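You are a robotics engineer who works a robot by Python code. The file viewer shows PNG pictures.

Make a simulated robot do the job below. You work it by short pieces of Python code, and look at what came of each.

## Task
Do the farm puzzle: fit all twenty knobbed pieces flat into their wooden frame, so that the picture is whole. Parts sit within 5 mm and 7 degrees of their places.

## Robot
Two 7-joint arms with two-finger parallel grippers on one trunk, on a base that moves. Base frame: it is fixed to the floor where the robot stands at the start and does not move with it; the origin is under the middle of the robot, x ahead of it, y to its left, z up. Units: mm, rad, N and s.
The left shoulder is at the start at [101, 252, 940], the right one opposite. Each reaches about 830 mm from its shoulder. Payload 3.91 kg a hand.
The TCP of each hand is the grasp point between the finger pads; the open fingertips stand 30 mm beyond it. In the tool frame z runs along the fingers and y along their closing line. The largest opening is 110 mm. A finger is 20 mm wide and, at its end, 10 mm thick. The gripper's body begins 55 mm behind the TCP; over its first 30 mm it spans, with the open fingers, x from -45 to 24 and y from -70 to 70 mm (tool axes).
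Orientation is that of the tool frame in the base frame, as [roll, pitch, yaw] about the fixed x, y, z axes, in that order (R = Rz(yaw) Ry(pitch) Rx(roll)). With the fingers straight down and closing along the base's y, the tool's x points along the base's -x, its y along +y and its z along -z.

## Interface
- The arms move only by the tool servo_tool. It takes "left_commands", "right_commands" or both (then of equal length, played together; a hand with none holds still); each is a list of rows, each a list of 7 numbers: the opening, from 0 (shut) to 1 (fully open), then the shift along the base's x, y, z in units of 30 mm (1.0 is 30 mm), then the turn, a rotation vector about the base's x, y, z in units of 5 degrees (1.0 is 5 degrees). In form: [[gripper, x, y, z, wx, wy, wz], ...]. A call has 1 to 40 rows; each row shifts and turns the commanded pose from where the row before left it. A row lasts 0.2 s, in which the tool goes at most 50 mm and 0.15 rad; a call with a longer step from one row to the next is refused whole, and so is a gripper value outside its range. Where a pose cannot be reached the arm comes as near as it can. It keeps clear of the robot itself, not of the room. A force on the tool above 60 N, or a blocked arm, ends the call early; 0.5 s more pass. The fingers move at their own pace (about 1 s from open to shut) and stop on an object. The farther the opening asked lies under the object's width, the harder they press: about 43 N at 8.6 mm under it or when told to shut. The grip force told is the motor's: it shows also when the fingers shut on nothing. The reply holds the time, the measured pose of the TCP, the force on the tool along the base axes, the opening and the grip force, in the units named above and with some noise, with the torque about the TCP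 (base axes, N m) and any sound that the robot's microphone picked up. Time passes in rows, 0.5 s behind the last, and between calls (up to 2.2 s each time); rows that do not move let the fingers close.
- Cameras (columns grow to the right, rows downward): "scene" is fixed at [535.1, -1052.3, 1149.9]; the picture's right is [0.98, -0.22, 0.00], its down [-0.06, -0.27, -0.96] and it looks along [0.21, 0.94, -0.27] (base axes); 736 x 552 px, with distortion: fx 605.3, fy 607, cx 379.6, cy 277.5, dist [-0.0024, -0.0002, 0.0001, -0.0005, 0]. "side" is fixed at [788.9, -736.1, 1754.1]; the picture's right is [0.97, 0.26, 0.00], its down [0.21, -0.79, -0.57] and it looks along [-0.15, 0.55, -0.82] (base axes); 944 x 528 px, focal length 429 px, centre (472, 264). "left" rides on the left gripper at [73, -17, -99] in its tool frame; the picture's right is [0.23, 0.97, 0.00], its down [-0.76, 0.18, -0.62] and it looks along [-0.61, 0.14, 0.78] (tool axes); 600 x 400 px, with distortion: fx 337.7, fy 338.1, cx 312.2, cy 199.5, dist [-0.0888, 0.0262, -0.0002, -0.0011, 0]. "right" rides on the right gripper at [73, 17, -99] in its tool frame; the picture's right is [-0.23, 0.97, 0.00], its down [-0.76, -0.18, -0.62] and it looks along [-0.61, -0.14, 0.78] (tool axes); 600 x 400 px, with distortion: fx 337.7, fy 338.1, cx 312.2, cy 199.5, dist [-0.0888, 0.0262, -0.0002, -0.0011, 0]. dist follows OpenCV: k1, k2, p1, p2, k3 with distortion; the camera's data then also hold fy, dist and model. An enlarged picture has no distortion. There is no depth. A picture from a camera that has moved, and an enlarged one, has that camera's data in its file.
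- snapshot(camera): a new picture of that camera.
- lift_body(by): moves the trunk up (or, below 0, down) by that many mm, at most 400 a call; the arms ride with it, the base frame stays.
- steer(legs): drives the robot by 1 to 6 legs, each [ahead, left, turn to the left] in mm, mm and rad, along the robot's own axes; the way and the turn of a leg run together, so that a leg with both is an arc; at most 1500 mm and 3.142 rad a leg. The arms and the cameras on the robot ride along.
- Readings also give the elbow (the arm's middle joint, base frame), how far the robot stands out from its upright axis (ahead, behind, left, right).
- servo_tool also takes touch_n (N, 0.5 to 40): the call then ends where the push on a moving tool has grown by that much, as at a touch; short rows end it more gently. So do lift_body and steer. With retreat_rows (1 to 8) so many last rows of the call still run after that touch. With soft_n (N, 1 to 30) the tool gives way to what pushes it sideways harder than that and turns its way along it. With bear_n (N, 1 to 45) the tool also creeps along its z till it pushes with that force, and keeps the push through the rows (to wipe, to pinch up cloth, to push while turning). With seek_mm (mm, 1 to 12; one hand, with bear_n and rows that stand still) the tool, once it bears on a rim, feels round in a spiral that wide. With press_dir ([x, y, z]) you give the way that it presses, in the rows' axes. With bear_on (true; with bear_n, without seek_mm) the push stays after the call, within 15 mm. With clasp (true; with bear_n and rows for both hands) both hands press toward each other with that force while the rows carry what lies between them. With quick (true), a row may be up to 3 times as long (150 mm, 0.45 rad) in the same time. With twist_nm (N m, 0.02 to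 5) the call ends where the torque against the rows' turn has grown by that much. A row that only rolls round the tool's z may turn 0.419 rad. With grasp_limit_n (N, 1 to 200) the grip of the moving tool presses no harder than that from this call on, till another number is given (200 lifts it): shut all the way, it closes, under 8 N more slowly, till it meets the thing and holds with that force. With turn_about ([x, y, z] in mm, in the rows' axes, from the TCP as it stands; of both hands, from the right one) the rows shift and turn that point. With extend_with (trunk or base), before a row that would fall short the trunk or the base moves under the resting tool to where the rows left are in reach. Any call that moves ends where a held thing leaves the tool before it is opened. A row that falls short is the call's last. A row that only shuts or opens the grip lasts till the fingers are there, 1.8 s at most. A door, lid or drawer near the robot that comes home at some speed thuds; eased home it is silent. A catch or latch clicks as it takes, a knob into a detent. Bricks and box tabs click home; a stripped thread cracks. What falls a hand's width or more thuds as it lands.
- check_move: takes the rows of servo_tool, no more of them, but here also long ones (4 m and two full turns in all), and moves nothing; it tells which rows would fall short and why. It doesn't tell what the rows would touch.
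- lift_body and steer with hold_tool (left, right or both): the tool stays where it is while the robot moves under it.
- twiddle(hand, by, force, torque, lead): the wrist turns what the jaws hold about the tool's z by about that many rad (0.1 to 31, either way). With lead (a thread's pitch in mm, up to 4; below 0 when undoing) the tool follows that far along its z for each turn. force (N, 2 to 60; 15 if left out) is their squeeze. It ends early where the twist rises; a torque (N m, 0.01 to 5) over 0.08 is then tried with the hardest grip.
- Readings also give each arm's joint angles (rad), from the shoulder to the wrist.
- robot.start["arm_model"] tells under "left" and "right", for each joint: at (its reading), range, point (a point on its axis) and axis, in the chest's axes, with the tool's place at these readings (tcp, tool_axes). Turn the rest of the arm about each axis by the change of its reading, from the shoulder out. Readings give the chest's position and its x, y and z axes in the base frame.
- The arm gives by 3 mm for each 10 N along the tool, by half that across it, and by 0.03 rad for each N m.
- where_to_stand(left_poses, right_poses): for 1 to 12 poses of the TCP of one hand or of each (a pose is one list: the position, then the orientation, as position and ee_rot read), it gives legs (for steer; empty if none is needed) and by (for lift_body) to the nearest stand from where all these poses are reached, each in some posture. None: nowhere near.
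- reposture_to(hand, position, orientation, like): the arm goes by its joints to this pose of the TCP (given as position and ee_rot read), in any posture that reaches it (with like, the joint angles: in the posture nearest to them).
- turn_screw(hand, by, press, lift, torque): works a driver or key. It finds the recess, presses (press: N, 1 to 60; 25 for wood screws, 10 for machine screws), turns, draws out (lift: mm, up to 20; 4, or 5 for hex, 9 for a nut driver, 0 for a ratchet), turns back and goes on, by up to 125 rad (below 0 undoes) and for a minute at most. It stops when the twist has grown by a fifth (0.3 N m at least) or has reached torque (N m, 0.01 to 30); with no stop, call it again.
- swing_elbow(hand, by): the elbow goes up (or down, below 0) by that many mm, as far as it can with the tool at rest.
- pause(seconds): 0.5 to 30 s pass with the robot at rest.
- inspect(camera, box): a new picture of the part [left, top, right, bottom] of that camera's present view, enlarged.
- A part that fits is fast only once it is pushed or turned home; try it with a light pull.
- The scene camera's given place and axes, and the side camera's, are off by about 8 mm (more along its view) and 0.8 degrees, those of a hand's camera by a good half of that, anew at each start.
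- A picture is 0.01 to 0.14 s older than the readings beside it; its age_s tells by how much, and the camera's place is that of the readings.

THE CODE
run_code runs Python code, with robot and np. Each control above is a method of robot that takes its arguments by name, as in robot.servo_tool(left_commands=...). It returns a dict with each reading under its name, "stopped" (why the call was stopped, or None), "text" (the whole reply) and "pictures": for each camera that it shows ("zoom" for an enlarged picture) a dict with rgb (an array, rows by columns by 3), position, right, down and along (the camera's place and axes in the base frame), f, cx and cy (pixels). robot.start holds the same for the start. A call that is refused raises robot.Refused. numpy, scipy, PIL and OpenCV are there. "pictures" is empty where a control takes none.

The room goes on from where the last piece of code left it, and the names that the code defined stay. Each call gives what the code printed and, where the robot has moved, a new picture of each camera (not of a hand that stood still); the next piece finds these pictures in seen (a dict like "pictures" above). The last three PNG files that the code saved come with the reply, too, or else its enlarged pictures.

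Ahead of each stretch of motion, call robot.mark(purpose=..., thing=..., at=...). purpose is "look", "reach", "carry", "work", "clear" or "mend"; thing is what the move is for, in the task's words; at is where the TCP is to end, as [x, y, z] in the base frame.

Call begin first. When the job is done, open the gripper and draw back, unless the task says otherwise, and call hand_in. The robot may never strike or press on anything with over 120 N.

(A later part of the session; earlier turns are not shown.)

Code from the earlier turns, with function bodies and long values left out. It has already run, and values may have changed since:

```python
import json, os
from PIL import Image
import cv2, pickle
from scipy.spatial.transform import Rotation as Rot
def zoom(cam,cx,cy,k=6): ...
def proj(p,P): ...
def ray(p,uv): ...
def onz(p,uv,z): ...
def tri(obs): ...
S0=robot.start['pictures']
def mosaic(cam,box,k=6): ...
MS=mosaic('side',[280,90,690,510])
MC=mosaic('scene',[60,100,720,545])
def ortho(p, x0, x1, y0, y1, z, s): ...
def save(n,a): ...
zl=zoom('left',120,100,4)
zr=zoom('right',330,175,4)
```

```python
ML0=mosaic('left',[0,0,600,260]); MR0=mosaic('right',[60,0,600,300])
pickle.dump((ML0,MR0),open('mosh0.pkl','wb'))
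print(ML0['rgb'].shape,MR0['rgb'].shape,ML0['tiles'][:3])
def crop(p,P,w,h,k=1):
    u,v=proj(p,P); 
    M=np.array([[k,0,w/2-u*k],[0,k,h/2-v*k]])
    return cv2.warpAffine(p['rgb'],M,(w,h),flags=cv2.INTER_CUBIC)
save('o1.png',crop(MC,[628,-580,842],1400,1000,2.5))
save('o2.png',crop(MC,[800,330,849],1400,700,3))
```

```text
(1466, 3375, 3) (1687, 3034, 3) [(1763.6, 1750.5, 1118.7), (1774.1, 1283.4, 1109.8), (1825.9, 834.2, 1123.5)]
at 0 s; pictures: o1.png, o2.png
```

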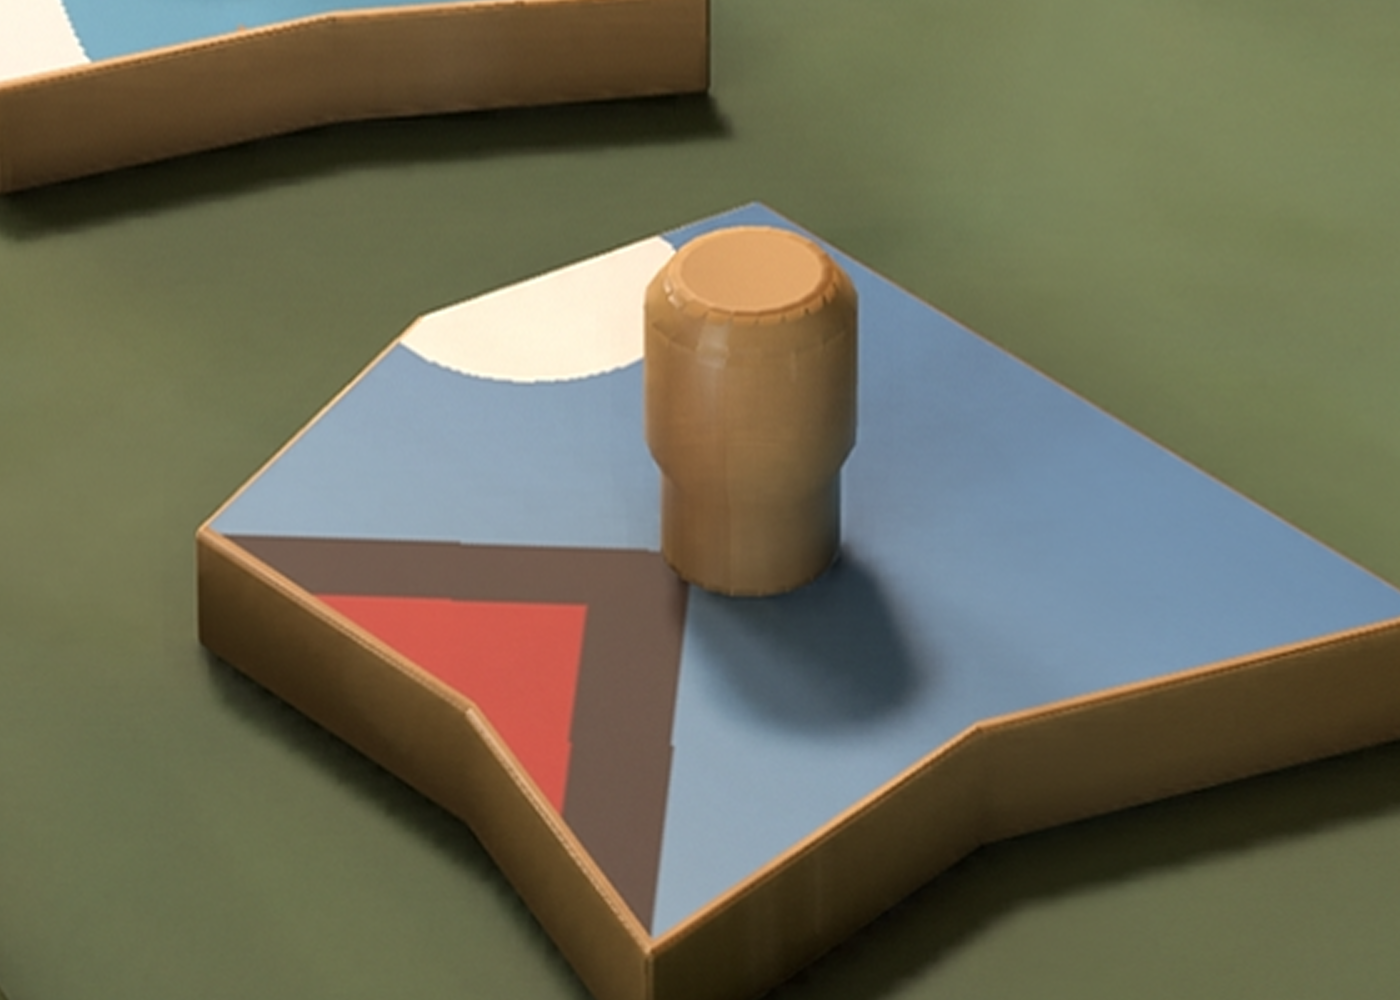

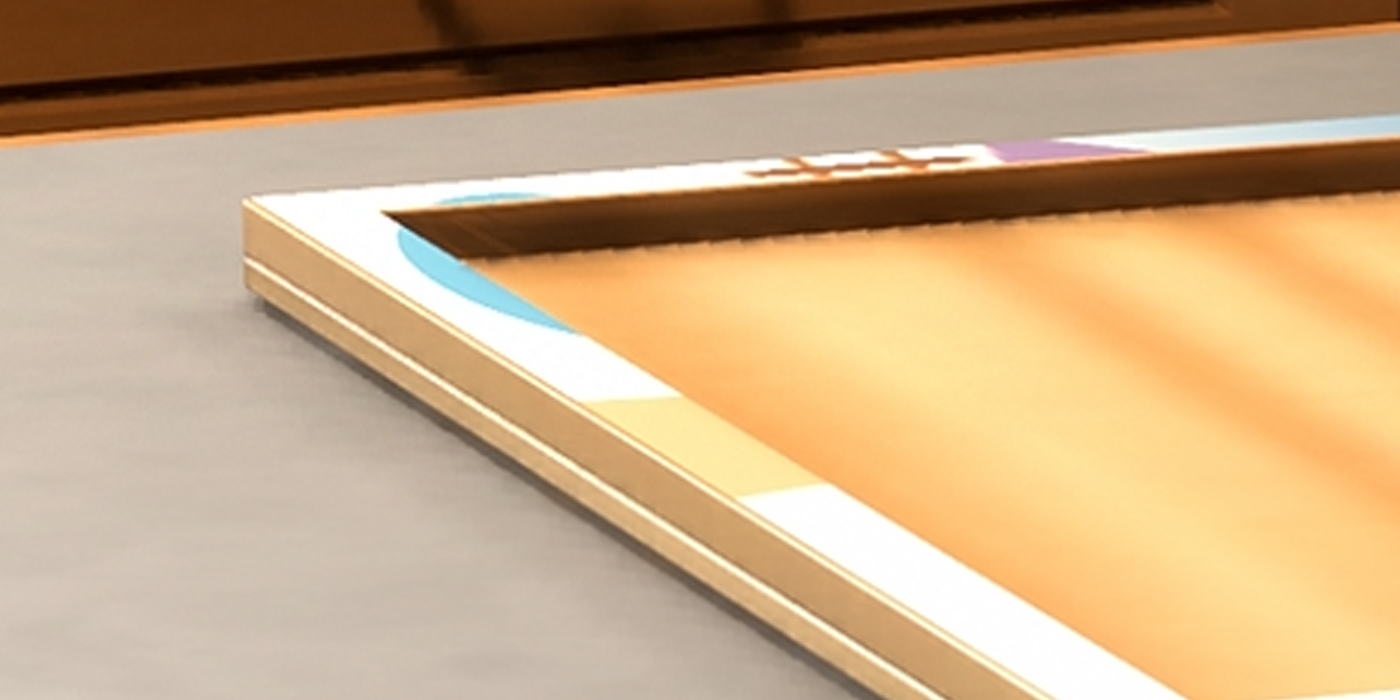

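View /workdir/runs/start0/o1.png

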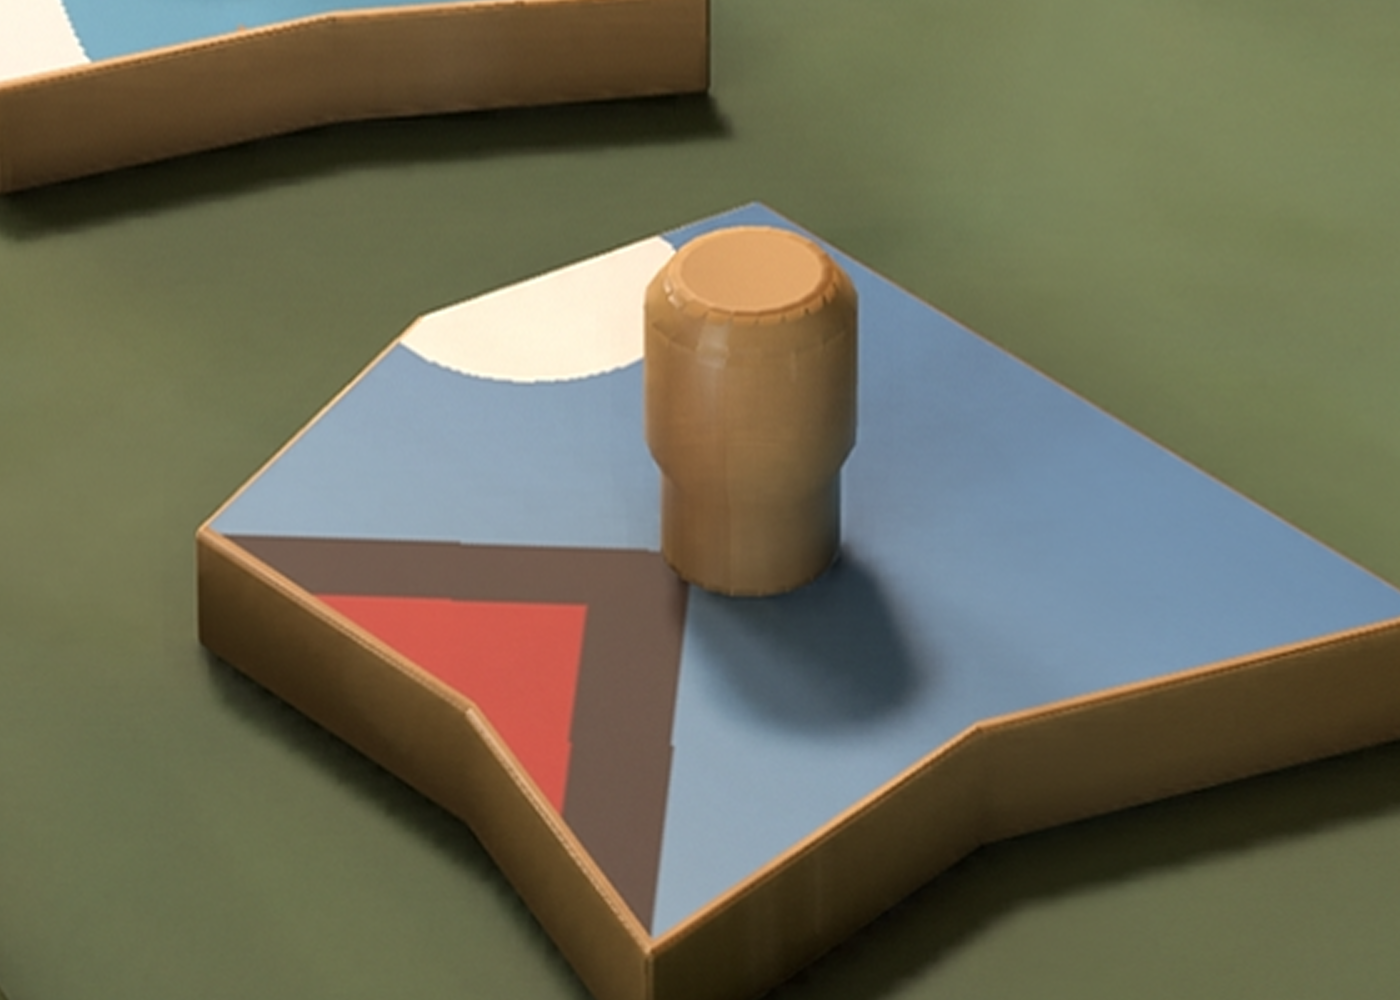

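View /workdir/runs/start0/o2.png

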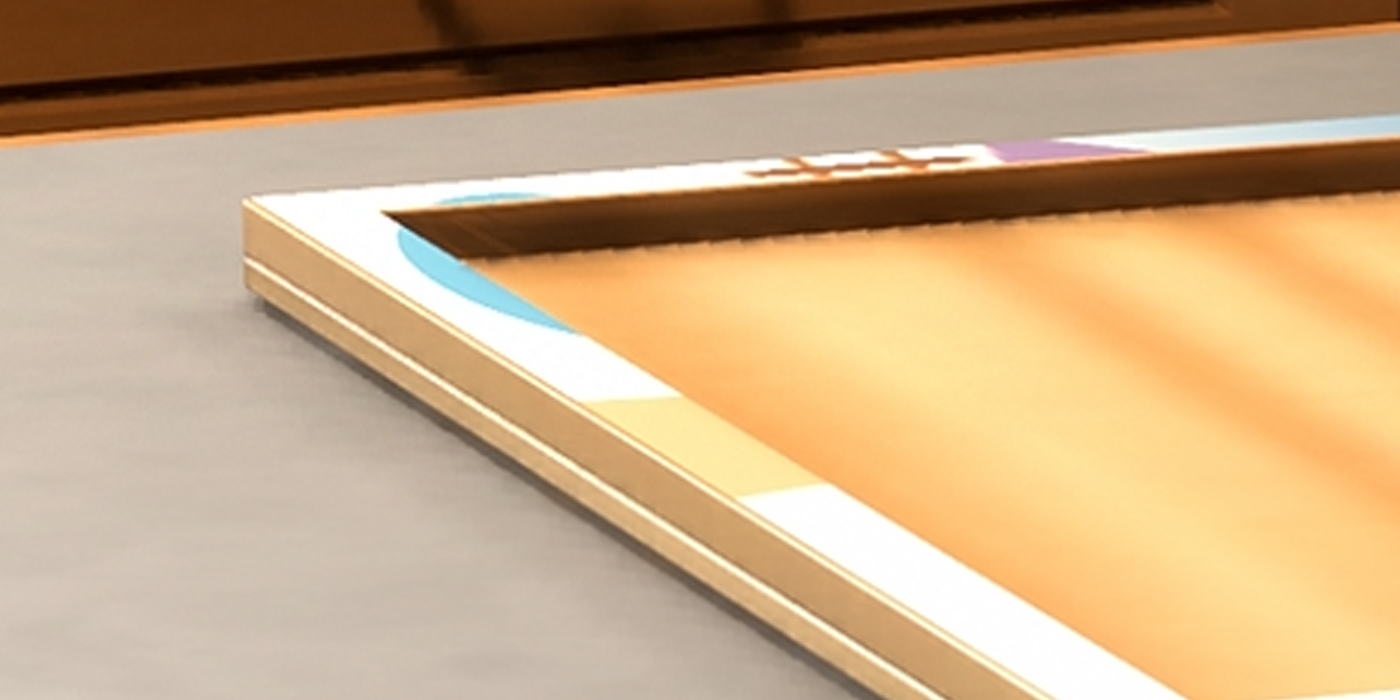

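```python
from scipy.ndimage import map_coordinates, gaussian_filter1d
from scipy.optimize import least_squares
raw={
0:(-50,[(149,249),(215,268),(264,312),(223,347),(203,402),(152,364),(88,339),(125,297)]),
1:(-50,[(421,184),(446,222),(494,252),(443,309),(381,347),(348,296),(328,239),(368,204)]),
2:(-50,[(617,127),(638,193),(680,250),(623,262),(570,291),(543,243),(529,188),(569,149)]),
3:(-50,[(808,67),(840,112),(891,143),(796,247),(771,203),(726,180),(778,128)]),
4:(-130,[(247,323),(320,396),(290,445),(243,478),(182,440),(140,387),(203,366)]),
5:(-130,[(378,241),(443,252),(509,241),(506,295),(521,346),(446,342),(371,350),(360,295)]),
6:(-130,[(686,177),(703,226),(707,280),(602,333),(583,288),(557,245),(617,201)]),
7:(-130,[(851,117),(893,166),(946,199),(899,232),(871,280),(821,247),(786,199)]),
8:(-130,[(338,487),(358,555),(364,626),(305,652),(240,664),(226,590),(198,522)]),
9:(-130,[(528,436),(554,485),(560,547),(522,583),(473,604),(436,553),(419,491)]),
10:(-130,[(712,373),(760,409),(788,470),(737,502),(702,547),(624,486),(664,426)]),
11:(-130,[(945,330),(966,382),(1003,422),(955,472),(893,506),(869,446),(822,396),(878,352)]),
12:(-130,[(372,716),(415,846),(361,843),(309,853),(283,805),(280,745),(323,720)]),
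13:(-130,[(572,671),(604,748),(553,785),(495,796),(455,763),(438,715),(508,702)]),
14:(-130,[(795,591),(831,641),(843,706),(732,770),(708,714),(666,667)]),
15:(-130,[(989,603),(1070,695),(974,781),(946,735),(902,693),(934,640)]),
16:(-130,[(410,906),(479,1025),(413,1036),(363,1071),(349,1015),(321,969),(358,925)]),
17:(-130,[(562,874),(626,906),(702,917),(659,965),(633,1021),(530,978),(559,926)]),
18:(-130,[(797,859),(855,874),(915,865),(907,992),(762,981),(771,918)]),
19:(-130,[(1090,785),(1096,852),(1116,917),(1065,936),(1009,938),(987,876),(990,810),(1043,807)])}
V0={k:np.array([[450+u/2.2,y1-v/2.2] for u,v in pts])[::-1] for k,(y1,pts) in raw.items()}  # CCW
def sheet(cam,V,z,ids,s=5.5,half=45,cols=3,draw=True):
    ims=[]
    for k in ids:
        c=(V[k].max(0)+V[k].min(0))/2
        im=ortho(cam,c[0]-half,c[0]+half+0.01,c[1]-half-0.01,c[1]+half,z,s).copy()
        for i,v in enumerate(V[k]):
            u=((v[0]-c[0]+half)*s-0.5,(c[1]+half-v[1])*s-0.5)
            if draw:
                cv2.circle(im,(int(u[0]*16),int(u[1]*16)),4*16,(255,0,255),1,cv2.LINE_AA,4)
                cv2.putText(im,str(i),(int(u[0])+6,int(u[1])-4),0,0.45,(0,255,255),1,cv2.LINE_AA)
        cv2.putText(im,'P%d'%k,(5,20),0,0.7,(255,255,255),2)
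        ims.append(im)
    while len(ims)%cols: ims.append(np.zeros_like(ims[0]))
    return np.vstack([np.hstack(ims[i:i+cols]) for i in range(0,len(ims),cols)])
save('o1.png',sheet(MS,V0,842,range(0,12),s=4.2,cols=4));save('o2.png',sheet(MS,V0,842,range(12,20),s=4.2,cols=4))
rs=[robot.snapshot(camera='left') for _ in range(6)]
for r in rs: print({k:v for k,v in r.items() if k in('clock','left_position','left_ee_rot','robot x, y, heading')}, r['pictures']['left']['position'], r['pictures']['left']['along'])
print(rs[-1]['text'])
```

```text
{} [ 358.6  -25.1 1171.2] [ 0.6054  0.1419 -0.7832]
{} [ 358.6  -25.1 1171.2] [ 0.6054  0.1419 -0.7832]
{} [ 358.6  -25.1 1171.2] [ 0.6054  0.1419 -0.7832]
{} [ 358.6  -25.1 1171.2] [ 0.6054  0.1419 -0.7832]
{} [ 358.6  -25.1 1171.2] [ 0.6054  0.1419 -0.7832]
{} [ 358.6  -25.1 1171.2] [ 0.6054  0.1419 -0.7832]
taken
at 0 s; pictures: o1.png, o2.png
```

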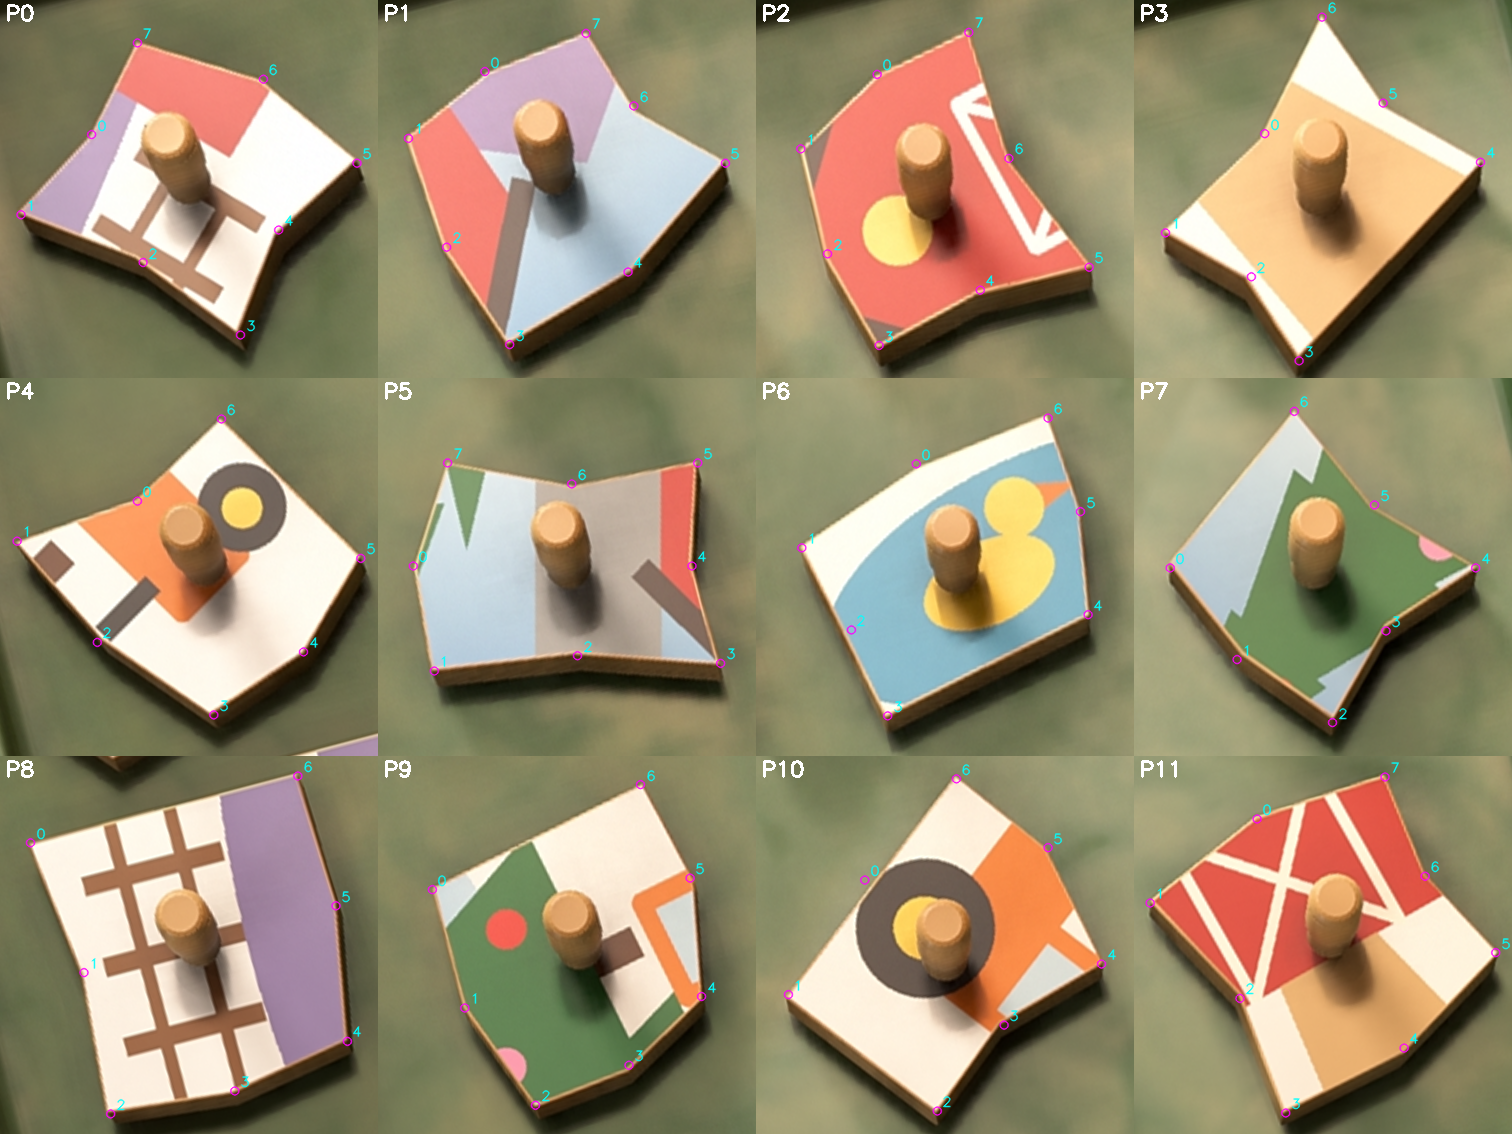

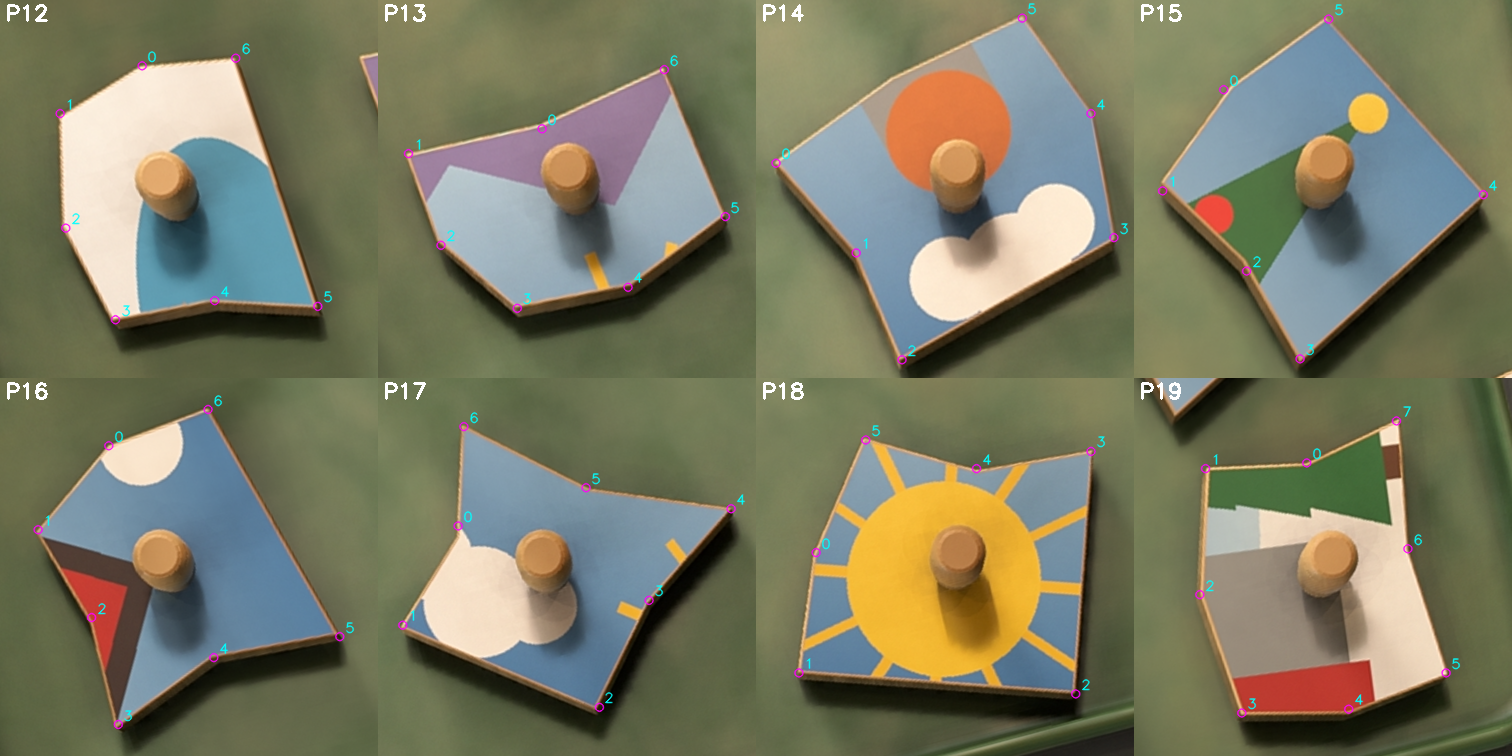

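```python
V0[6]=np.delete(V0[6],2,0); V0[10]=np.delete(V0[10],0,0)
c=(V0[14].max(0)+V0[14].min(0))/2
V0[14]=np.vstack([V0[14],[c[0]-45+(893-756)/4.2,c[1]+45-77/4.2]])
def centroid(V):
    x,y=V[:,0],V[:,1];x1,y1=np.roll(x,-1),np.roll(y,-1);cr=x*y1-x1*y;A=cr.sum()/2
    return np.array([((x+x1)*cr).sum(),((y+y1)*cr).sum()])/(6*A),A
print(sum(centroid(V0[k])[1] for k in V0),210*300)
def match(camA,camB,V,z,s=3,search=30):
    c=centroid(V)[0];h=42
    A=ortho(camA,c[0]-h,c[0]+h+.01,c[1]-h-.01,c[1]+h,z,s)
    m=np.zeros(A.shape[:2],np.uint8)
    cv2.fillPoly(m,[np.round(np.c_[(V[:,0]-c[0]+h)*s,(c[1]+h-V[:,1])*s]).astype(np.int32)],255)
    m=cv2.dilate(m,np.ones((7,7),np.uint8))
    H=h+search
    B=ortho(camB,c[0]-H,c[0]+H+.01,c[1]-H-.01,c[1]+H,z,s)
    R=cv2.matchTemplate(B.astype(np.float32),A.astype(np.float32),cv2.TM_CCOEFF_NORMED,mask=m.astype(np.float32)/255)
    R=np.nan_to_num(R,nan=0,posinf=0,neginf=0); R[R>1.001]=0
    j,i=np.unravel_index(R.argmax(),R.shape)
    return c,np.array([i/s-search,search-j/s]),R.max()
MT={}
for nm,cam,ids in(('scene',MC,range(20)),('left',ML0,[0,4]),('right',MR0,[0,1,4,5,8,9,12,13])):
    for k in ids:
        c,d,q=match(MS,cam,V0[k],842); MT[nm,k]=(c,d,q); print(nm,k,c.round(1),d.round(1),round(float(q),2))
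```

```text
60523.71851633216 63000
scene 0 [ 531.  -195.1] [ 3.7 -1. ] 0.88
scene 1 [ 633.3 -169.1] [ 3.7 -2. ] 0.78
scene 2 [ 720.5 -146.4] [ 3.3 -3. ] 0.71
scene 3 [ 817.8 -122.7] [ 2.7 -4. ] 0.78
scene 4 [ 557.7 -313.5] [ 3.3 -3. ] 0.83
scene 5 [ 649.  -264.9] [ 3. -4.] 0.87
scene 6 [ 740.1 -245.2] [ 2.3 -5. ] 0.75
scene 7 [ 840.3 -221.2] [ 1.3 -6. ] 0.9
scene 8 [ 580.9 -391.1] [ 3. -4.] 0.77
scene 9 [ 674.6 -366.6] [ 2.3 -5.3] 0.69
scene 10 [ 772.  -339.6] [ 1.3 -6. ] 0.89
scene 11 [ 865.7 -318. ] [ 0.7 -7. ] 0.88
scene 12 [ 605.3 -487.7] [ 2.7 -5.3] 0.77
scene 13 [ 688.4 -465.5] [ 1.7 -6. ] 0.83
scene 14 [ 796.6 -437.9] [ 0.3 -7. ] 0.88
scene 15 [ 897.  -443.1] [-1.3 -7.7] 0.81
scene 16 [ 629.2 -578. ] [ 2.  -5.7] 0.8
scene 17 [ 726.4 -561.3] [ 0.7 -6.3] 0.9
scene 18 [ 832.9 -552.2] [-1.3 -7.3] 0.87
scene 19 [ 926.2 -524.8] [-3.3 -8. ] 0.82
left 0 [ 531.  -195.1] [3.3 9.3] 0.71
left 4 [ 557.7 -313.5] [ 1.7 13. ] 0.56
right 0 [ 531.  -195.1] [6.3 0. ] 0.48
right 1 [ 633.3 -169.1] [ 3.7 -2.7] 0.44
right 4 [ 557.7 -313.5] [3.7 4.3] 0.81
right 5 [ 649.  -264.9] [2. 0.] 0.78
right 8 [ 580.9 -391.1] [1.3 6.7] 0.78
right 9 [ 674.6 -366.6] [-1.3  2.7] 0.85
right 12 [ 605.3 -487.7] [-1.  9.] 0.74
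right 13 [ 688.4 -465.5] [-3.3  7. ] 0.74
at 0 s; pictures: none, as the robot has not moved
```

```python
def corr(p,d):
    # d: 3 translation (base axes), 3 rotation vector (rad, base axes)
    R=Rot.from_rotvec(d[3:6]).as_matrix(); q=dict(p)
    q['position']=p['position']+d[:3]
    A=np.c_[p['right'],p['down'],p['along']]; U,_,Vt=np.linalg.svd(A); A=R@(U@Vt)
    q['right'],q['down'],q['along']=A[:,0],A[:,1],A[:,2]
    return q
CAM0={'side':MS,'scene':MC,'left':ML0,'right':MR0}; names=list(CAM0)
obs=[]
for k in range(20): obs.append(('side',k,proj(MS,np.r_[centroid(V0[k])[0],842])))
for (nm,k),(c,d,q) in MT.items():
    if q>0.65: obs.append((nm,k,proj(CAM0[nm],np.r_[c+d,842])))
sig={'side':(6,.008),'scene':(6,.008),'left':(3,.005),'right':(3,.005)}
def res(x):
    D={n:x[6*i:6*i+6] for i,n in enumerate(names)}; z=x[24]; P=x[25:].reshape(-1,2)
    C={n:corr(CAM0[n],D[n]) for n in names}
    r=[(proj(C[n],np.r_[P[k],z])-uv)/1.5 for n,k,uv in obs]
    r+=[np.r_[D[n][:3]/sig[n][0],D[n][3:]/sig[n][1]] for n in names]
    return np.concatenate(r)
x0=np.r_[np.zeros(24),842,np.array([centroid(V0[k])[0] for k in range(20)]).ravel()]
s=least_squares(res,x0,x_scale='jac'); print(s.cost, s.x[24])
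D={n:s.x[6*i:6*i+6] for i,n in enumerate(names)}; ZT=s.x[24]
for n in names: print(n,D[n][:3].round(1),np.degrees(D[n][3:]).round(2))
C={n:corr(CAM0[n],D[n]) for n in names}
V1={k:onz(C['side'],proj(MS,np.c_[V0[k],np.full(len(V0[k]),842)]),ZT)[:,:2] for k in V0}
save('o1.png',sheet(C['scene'],V1,ZT,range(8,20),s=4.2,cols=4))
```

```text
8.486988350340548 829.7443761053614
side [ 6.7  0.2 -5.4] [-0.16 -0.05 -0.62]
scene [-1.6  0.3 -2.7] [-0.47 -0.26 -0.55]
left [1.  0.3 0.4] [ 0.01 -0.07  0.04]
right [-2.3 -0.4  1.6] [-0.15  0.08  0.38]
at 0 s; pictures: o1.png
```

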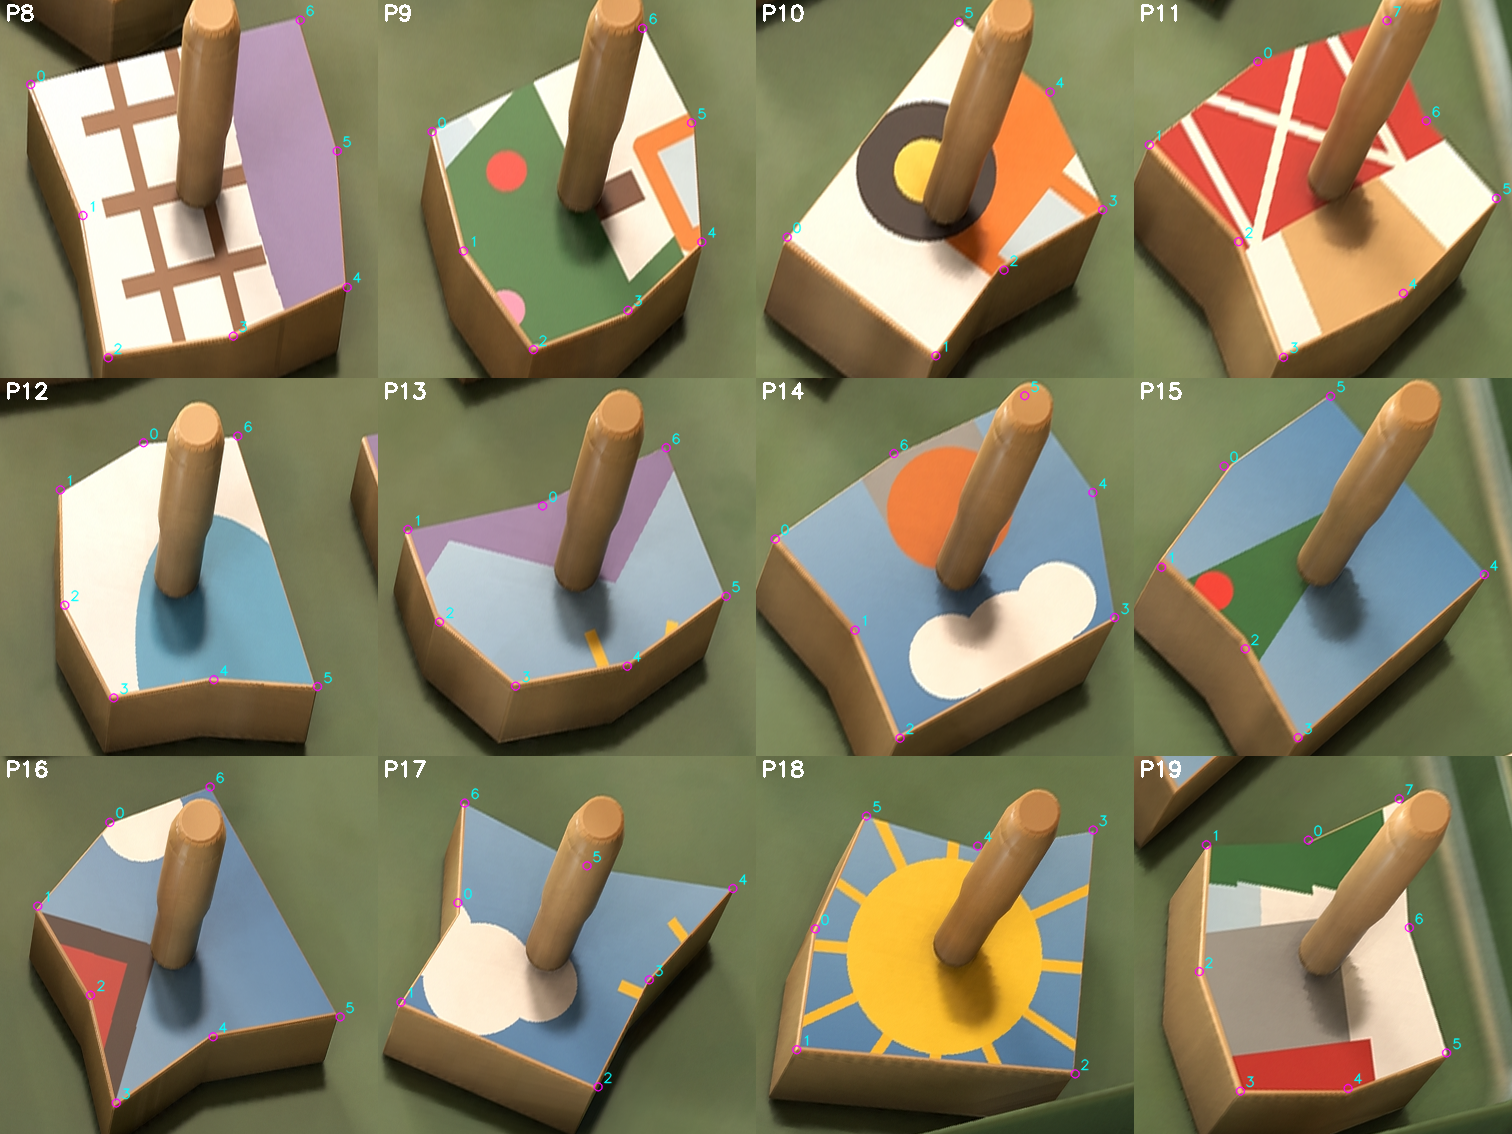

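```python
def samp(cam,P):
    uv=proj(cam,P); sh=uv.shape[:-1]; uv=uv.reshape(-1,2).astype(np.float32)
    n=len(uv); m=int(np.ceil(n/1000))*1000
    uu=np.zeros((m,2),np.float32); uu[:n]=uv; uu=uu.reshape(-1,1000,2)
    if '_f' not in cam: cam['_f']=cam['rgb'].astype(np.float32)
    v=cv2.remap(cam['_f'],uu[...,0],uu[...,1],cv2.INTER_CUBIC,borderValue=0).reshape(-1,3)[:n]
    H,W=cam['rgb'].shape[:2]
    ok=(uv[:,0]>3)&(uv[:,0]<W-4)&(uv[:,1]>3)&(uv[:,1]<H-4)&(v.sum(1)>0.5)
    return v.reshape(sh+(3,)),ok.reshape(sh)
def seg_dist(A,B,P0,P1):
    # distance of rays A->B(n,3) from segment P0-P1 (sampled)
    d=B-A; d=d/np.linalg.norm(d,axis=-1,keepdims=True); out=np.full(len(B),1e9)
    for t in np.linspace(0,1,8):
        Q=P0+(P1-P0)*t; out=np.minimum(out,np.linalg.norm(np.cross(Q-A,d),axis=-1))
    return out
def edgepts(cam,A,B,nrm,rin=1.4,rout=1.2,step=1.5,margin=2.0,thr=25,knobs=(),mode='first'):
    # A,B 3d ends; nrm: in-plane normal pointing away from the print. returns s (0..1), offset t, uv
    L=np.linalg.norm(B-A); tg=(B-A)/L
    ss=np.arange(margin,L-margin+1e-6,step)
    if len(ss)==0: return np.zeros(0),np.zeros(0),np.zeros((0,2))
    dt=0.04; ts=np.arange(-rin-0.5,rout+0.5,dt); ws=np.linspace(-0.6,0.6,5)
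    P=A+ss[:,None,None,None]*tg+ts[None,:,None,None]*nrm+ws[None,None,:,None]*tg
    v,ok=samp(cam,P); ok=ok.all((1,2)); v=v.mean(2)
    P0=A+ss[:,None]*tg
    for K0,K1 in knobs: ok&=seg_dist(cam['position'],P0,K0,K1)>9.0
    m=(A+B)/2; a=proj(cam,m+tg)-proj(cam,m); b=proj(cam,m+nrm)-proj(cam,m)
    ppm=abs(a[0]*b[1]-a[1]*b[0])/np.linalg.norm(a)
    sg=max(0.6/ppm,0.06)/dt
    g=np.linalg.norm(gaussian_filter1d(v,sg,axis=1,order=1),axis=-1)*sg*2.5
    S=[];T=[]
    for i in np.nonzero(ok)[0]:
        gi=g[i]; idx=np.nonzero((gi[1:-1]>gi[:-2])&(gi[1:-1]>=gi[2:])&(ts[1:-1]>-rin)&(ts[1:-1]<rout))[0]+1
        if len(idx)==0: continue
        idx=idx[gi[idx]>max(thr*0.5,0.4*gi[idx].max())]
        if len(idx)==0: continue
        j=idx[0] if mode=='first' else (idx[-1] if mode=='last' else idx[gi[idx].argmax()])
        den=gi[j-1]-2*gi[j]+gi[j+1]
        S.append(ss[i]);T.append(ts[j]+dt*0.5*(gi[j-1]-gi[j+1])/den)
    S=np.array(S);T=np.array(T)
    if len(S)==0: return np.zeros(0),np.zeros(0),np.zeros((0,2))
    return S/L,T,proj(cam,A+S[:,None]*tg+T[:,None]*nrm)
def polyedges(cam,V,z,sign=1,**kw):
    out=[]
    for i in range(len(V)):
        A=np.r_[V[i],z];B=np.r_[V[(i+1)%len(V)],z];tg=(B-A)/np.linalg.norm(B-A)
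        out.append(edgepts(cam,A,B,sign*np.array([tg[1],-tg[0],0]),**kw))
    return out
def refit(cam,V,z,**kw):
    E=polyedges(cam,V,z,**kw); lines=[]
    for i,(s,t,uv) in enumerate(E):
        P=onz(cam,uv,z)[:,:2]; A=V[i];B=V[(i+1)%len(V)];tg=(B-A)/np.linalg.norm(B-A);n=np.array([tg[1],-tg[0]])
        a=(P-A)@tg;b=(P-A)@n
        r=least_squares(lambda x:x[0]+x[1]*a-b,[np.median(b),0],loss='cauchy',f_scale=0.1).x
        lines.append((A+r[0]*n,tg+r[1]*n))
    W=[]
    for i in range(len(V)):
        (p,d),(q,e)=lines[i-1],lines[i]
        t=np.linalg.solve(np.c_[d,-e],q-p); W.append(p+t[0]*d)
    return np.array(W)
for n in names: C[n].pop('_f',None)
V2={}
for k in V1:
    V2[k]=refit(C['side'],refit(C['side'],V1[k],ZT),ZT,rin=.9,rout=.7)
    print(k,np.linalg.norm(V2[k]-V1[k],axis=1).round(1))
# frame
fi=np.array([(215,804),(676,729),(570,77),(110,153)]);fo=np.array([(188,843),(711,755),(596,41),(73,127)])
toB=lambda a:np.c_[720+a[:,0]/2.2,500-a[:,1]/2.2,np.full(len(a),849)]
uvi,uvo=proj(MS,toB(fi)),proj(MS,toB(fo))
# the scene camera's view of the far left outer corner (crop px 246,198 at 3x) and inner corner (383,211)
u0=proj(MC,np.array([800,330,849.]))
print(tri([(C['side'],uvo[3]),(C['scene'],u0+(np.array([246,198])-[700,350])/3)]),tri([(C['side'],uvi[3]),(C['scene'],u0+(np.array([383,211])-[700,350])/3)]))
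```

```text
0 [0.5 0.9 2.7 1.1 1.5 0.8 1.  0.3]
1 [0.7 0.8 0.2 0.5 0.7 0.5 1.3 0.3]
2 [0.9 1.  0.8 0.5 1.4 0.3 0.2 0.5]
3 [1.8 0.4 1.4 0.8 0.3 1.1 0.3]
4 [0.6 0.3 1.5 0.8 0.1 0.5 0.2]
5 [2.  0.6 1.  1.1 2.1 0.6 0.2 0.8]
6 [0.9 0.5 0.7 0.3 1.5 0.8]
7 [1.2 1.6 0.9 2.6 0.9 1.4 0.2]
8 [0.3 0.6 0.9 1.6 0.2 0.9 0.8]
9 [0.8 0.5 0.5 1.1 0.3 0.9 0.2]
10 [0.6 0.4 1.2 0.1 0.7 0.6]
11 [0.1 1.1 1.5 0.7 1.1 0.5 0.8 0.6]
12 [0.5 0.8 0.9 1.2 1.4 1.4 0.4]
13 [0.4 0.8 2.  0.4 0.8 0.4 0.3]
14 [0.3 1.3 1.  1.  0.3 0.5 0.7]
15 [2.2 2.2 2.1 0.9 0.4 0.7]
16 [1.2 0.7 1.1 0.5 1.1 1.9 0.6]
17 [2.7 0.4 1.4 0.2 0.7 0.9 0.6]
18 [0.7 0.8 0.9 0.5 1.9 0.3]
19 [0.7 1.  0.8 0.5 1.2 0.4 0.6 0.6]
(array([772.91368094, 450.08402665, 832.88353663]), [0.2828346817144723, 0.2828346817144598]) (array([790.09313874, 437.78945012, 832.91132946]), [0.09316423085610298, 0.09316423085604054])
at 0 s; pictures: none, as the robot has not moved
```

```python
def R2(a): return np.array([[np.cos(a),-np.sin(a)],[np.sin(a),np.cos(a)]])
def rect(x,y,th,a,b): return np.array([[-a,-b],[a,-b],[a,b],[-a,b]])/2@R2(th).T+[x,y]
Fi=onz(C['side'],uvi,833)[:,:2];Fo=onz(C['side'],uvo,833)[:,:2]
FR=np.r_[Fi.mean(0),np.arctan2(*(Fi[1]-Fi[0])[::-1]),np.linalg.norm(Fi[1]-Fi[0]),np.linalg.norm(Fi[2]-Fi[1]),np.linalg.norm(Fo[1]-Fo[0]),np.linalg.norm(Fo[2]-Fo[1]),833]
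print(FR)
from scipy.sparse import lil_matrix
def lineres(cam,A,B,uv):
    a=proj(cam,A);b=proj(cam,B);d=b-a;d/=np.linalg.norm(d,axis=-1,keepdims=True)
    return d[...,0]*(uv[...,1]-a[...,1])-d[...,1]*(uv[...,0]-a[...,0])
offs=np.cumsum([0]+[len(V2[k]) for k in range(20)])
def collect(C,V,ZT,FR,rin,rout):
    O={n:[] for n in names}
    for n in names:
        for k in range(20):
            if n=='left' and k not in(0,4): continue
            if n=='right' and k not in(4,5,8,9,13): continue
            c=centroid(V[k])[0]; kn=[(np.r_[c,ZT],np.r_[c,ZT+21])]
            kk=1.5 if n=='scene' else 1
            for i,(s,t,uv) in enumerate(polyedges(C[n],V[k],ZT,rin=rin*kk,rout=rout*kk,knobs=kn,step=2.5)):
                for u in uv: O[n].append((offs[k]+i,offs[k]+(i+1)%len(V[k]),*u))
        if n in('side','scene'):
            for j,(W,sg) in enumerate([(rect(*FR[:5]),-1),(rect(*FR[:3],*FR[5:7]),1)]):
                for i,(s,t,uv) in enumerate(polyedges(C[n],W,FR[7],sign=sg,rin=rin*1.5*kk,rout=rout*1.5*kk,step=4)):
                    for ss,u in zip(s,uv):
                        if n=='scene' and u[0]>2270: continue
                        O[n].append((offs[-1]+4*j+i,offs[-1]+4*j+(i+1)%4,*u))
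    return {n:np.array(O[n]) for n in O}
def unpack(x):
    D={n:x[6*i:6*i+6] for i,n in enumerate(names)}; z=x[24]; FR=x[25:33]; P=x[33:].reshape(-1,2)
    X=np.vstack([np.c_[P,np.full(len(P),z)],np.c_[np.vstack([rect(*FR[:5]),rect(*FR[:3],*FR[5:7])]),np.full(8,FR[7])]])
    return D,z,FR,P,X
def res2(x,O):
    D,z,FR,P,X=unpack(x); r=[]
    for n in names:
        o=O[n]; r.append(lineres(corr(CAM0[n],D[n]),X[o[:,0].astype(int)],X[o[:,1].astype(int)],o[:,2:])/{'side':.4,'scene':.7,'left':1,'right':1}[n])
    r=np.concatenate(r); r=np.sign(r)*np.sqrt(np.log1p(r*r))
    return np.concatenate([r]+[np.r_[D[n][:3]/sig[n][0],D[n][3:]/sig[n][1]] for n in names])
x=np.r_[np.concatenate([D[n] for n in names]),ZT,FR,np.vstack([V2[k] for k in range(20)]).ravel()]
import time;t0=time.time()
def gn(fun,x,eps,it=8):
    lam=1e-4; r=fun(x)
    for _ in range(it):
        J=np.stack([(fun(x+np.eye(len(x))[i]*eps[i])-r)/eps[i] for i in range(len(x))],1)
        H=J.T@J;g=J.T@r
        for _ in range(8):
            dx=-np.linalg.solve(H+lam*np.diag(np.diag(H))*1e-3+1e-9*np.eye(len(x)),g); r2=fun(x+dx)
            if r2@r2<r@r: x=x+dx;r=r2;lam/=5;break
            lam*=10
    return x,r,H
eps=np.full(len(x),1e-3)
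for i in range(4): eps[6*i+3:6*i+6]=1e-6
eps[27]=1e-6
for rin,rout in((1.4,1.2),(0.9,0.7),(0.7,0.5)):
    D,ZT,FR,P,X=unpack(x); C={n:corr(CAM0[n],D[n]) for n in names}; V3={k:P[offs[k]:offs[k+1]] for k in range(20)}
    O=collect(C,V3,ZT,FR,rin,rout)
    x,r,H=gn(lambda x:res2(x,O),x,eps,5)
    print({n:len(O[n]) for n in O},np.sqrt(np.mean(r*r)),time.time()-t0)
D,ZT,FR,P,X=unpack(x); C={n:corr(CAM0[n],D[n]) for n in names}; V3={k:P[offs[k]:offs[k+1]] for k in range(20)}
for n in names: print(n,D[n][:3].round(1),np.degrees(D[n][3:]).round(2))
print(ZT,FR,sum(centroid(V3[k])[1] for k in V3),FR[3]*FR[4])
save('o1.png',sheet(C['side'],V3,ZT,range(0,12),s=4.2,cols=4));save('o2.png',sheet(C['scene'],V3,ZT,range(8,20),s=4.2,cols=4))
```

```text
[9.18226824e+02 3.04954215e+02 1.50912588e-01 2.14262224e+02
 3.01915917e+02 2.43307189e+02 3.30548474e+02 8.33000000e+02]
{'side': 2176, 'scene': 1843, 'left': 132, 'right': 390} 0.7886409282740952 6.530766010284424
{'side': 2141, 'scene': 1815, 'left': 130, 'right': 381} 0.7486659873715441 12.530292272567749
{'side': 2117, 'scene': 1819, 'left': 130, 'right': 377} 0.7080559138847686 18.90640115737915
side [37.7 25.9  9.4] [-0.    0.1   0.63]
scene [36.5 25.5 19.1] [-0.44 -0.25  0.71]
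left [12.7  8.7 26.2] [ 0.8  -0.55  1.65]
right [21.2 12.9 24.9] [-0.09  0.21  1.69]
854.763505233203 [9.23221220e+02 3.26774326e+02 1.71599556e-01 2.12597663e+02
 2.99776126e+02 2.40056292e+02 3.30015472e+02 8.57664650e+02] 59066.34846071704 63731.704002433675
at 0 s; pictures: o1.png, o2.png
```

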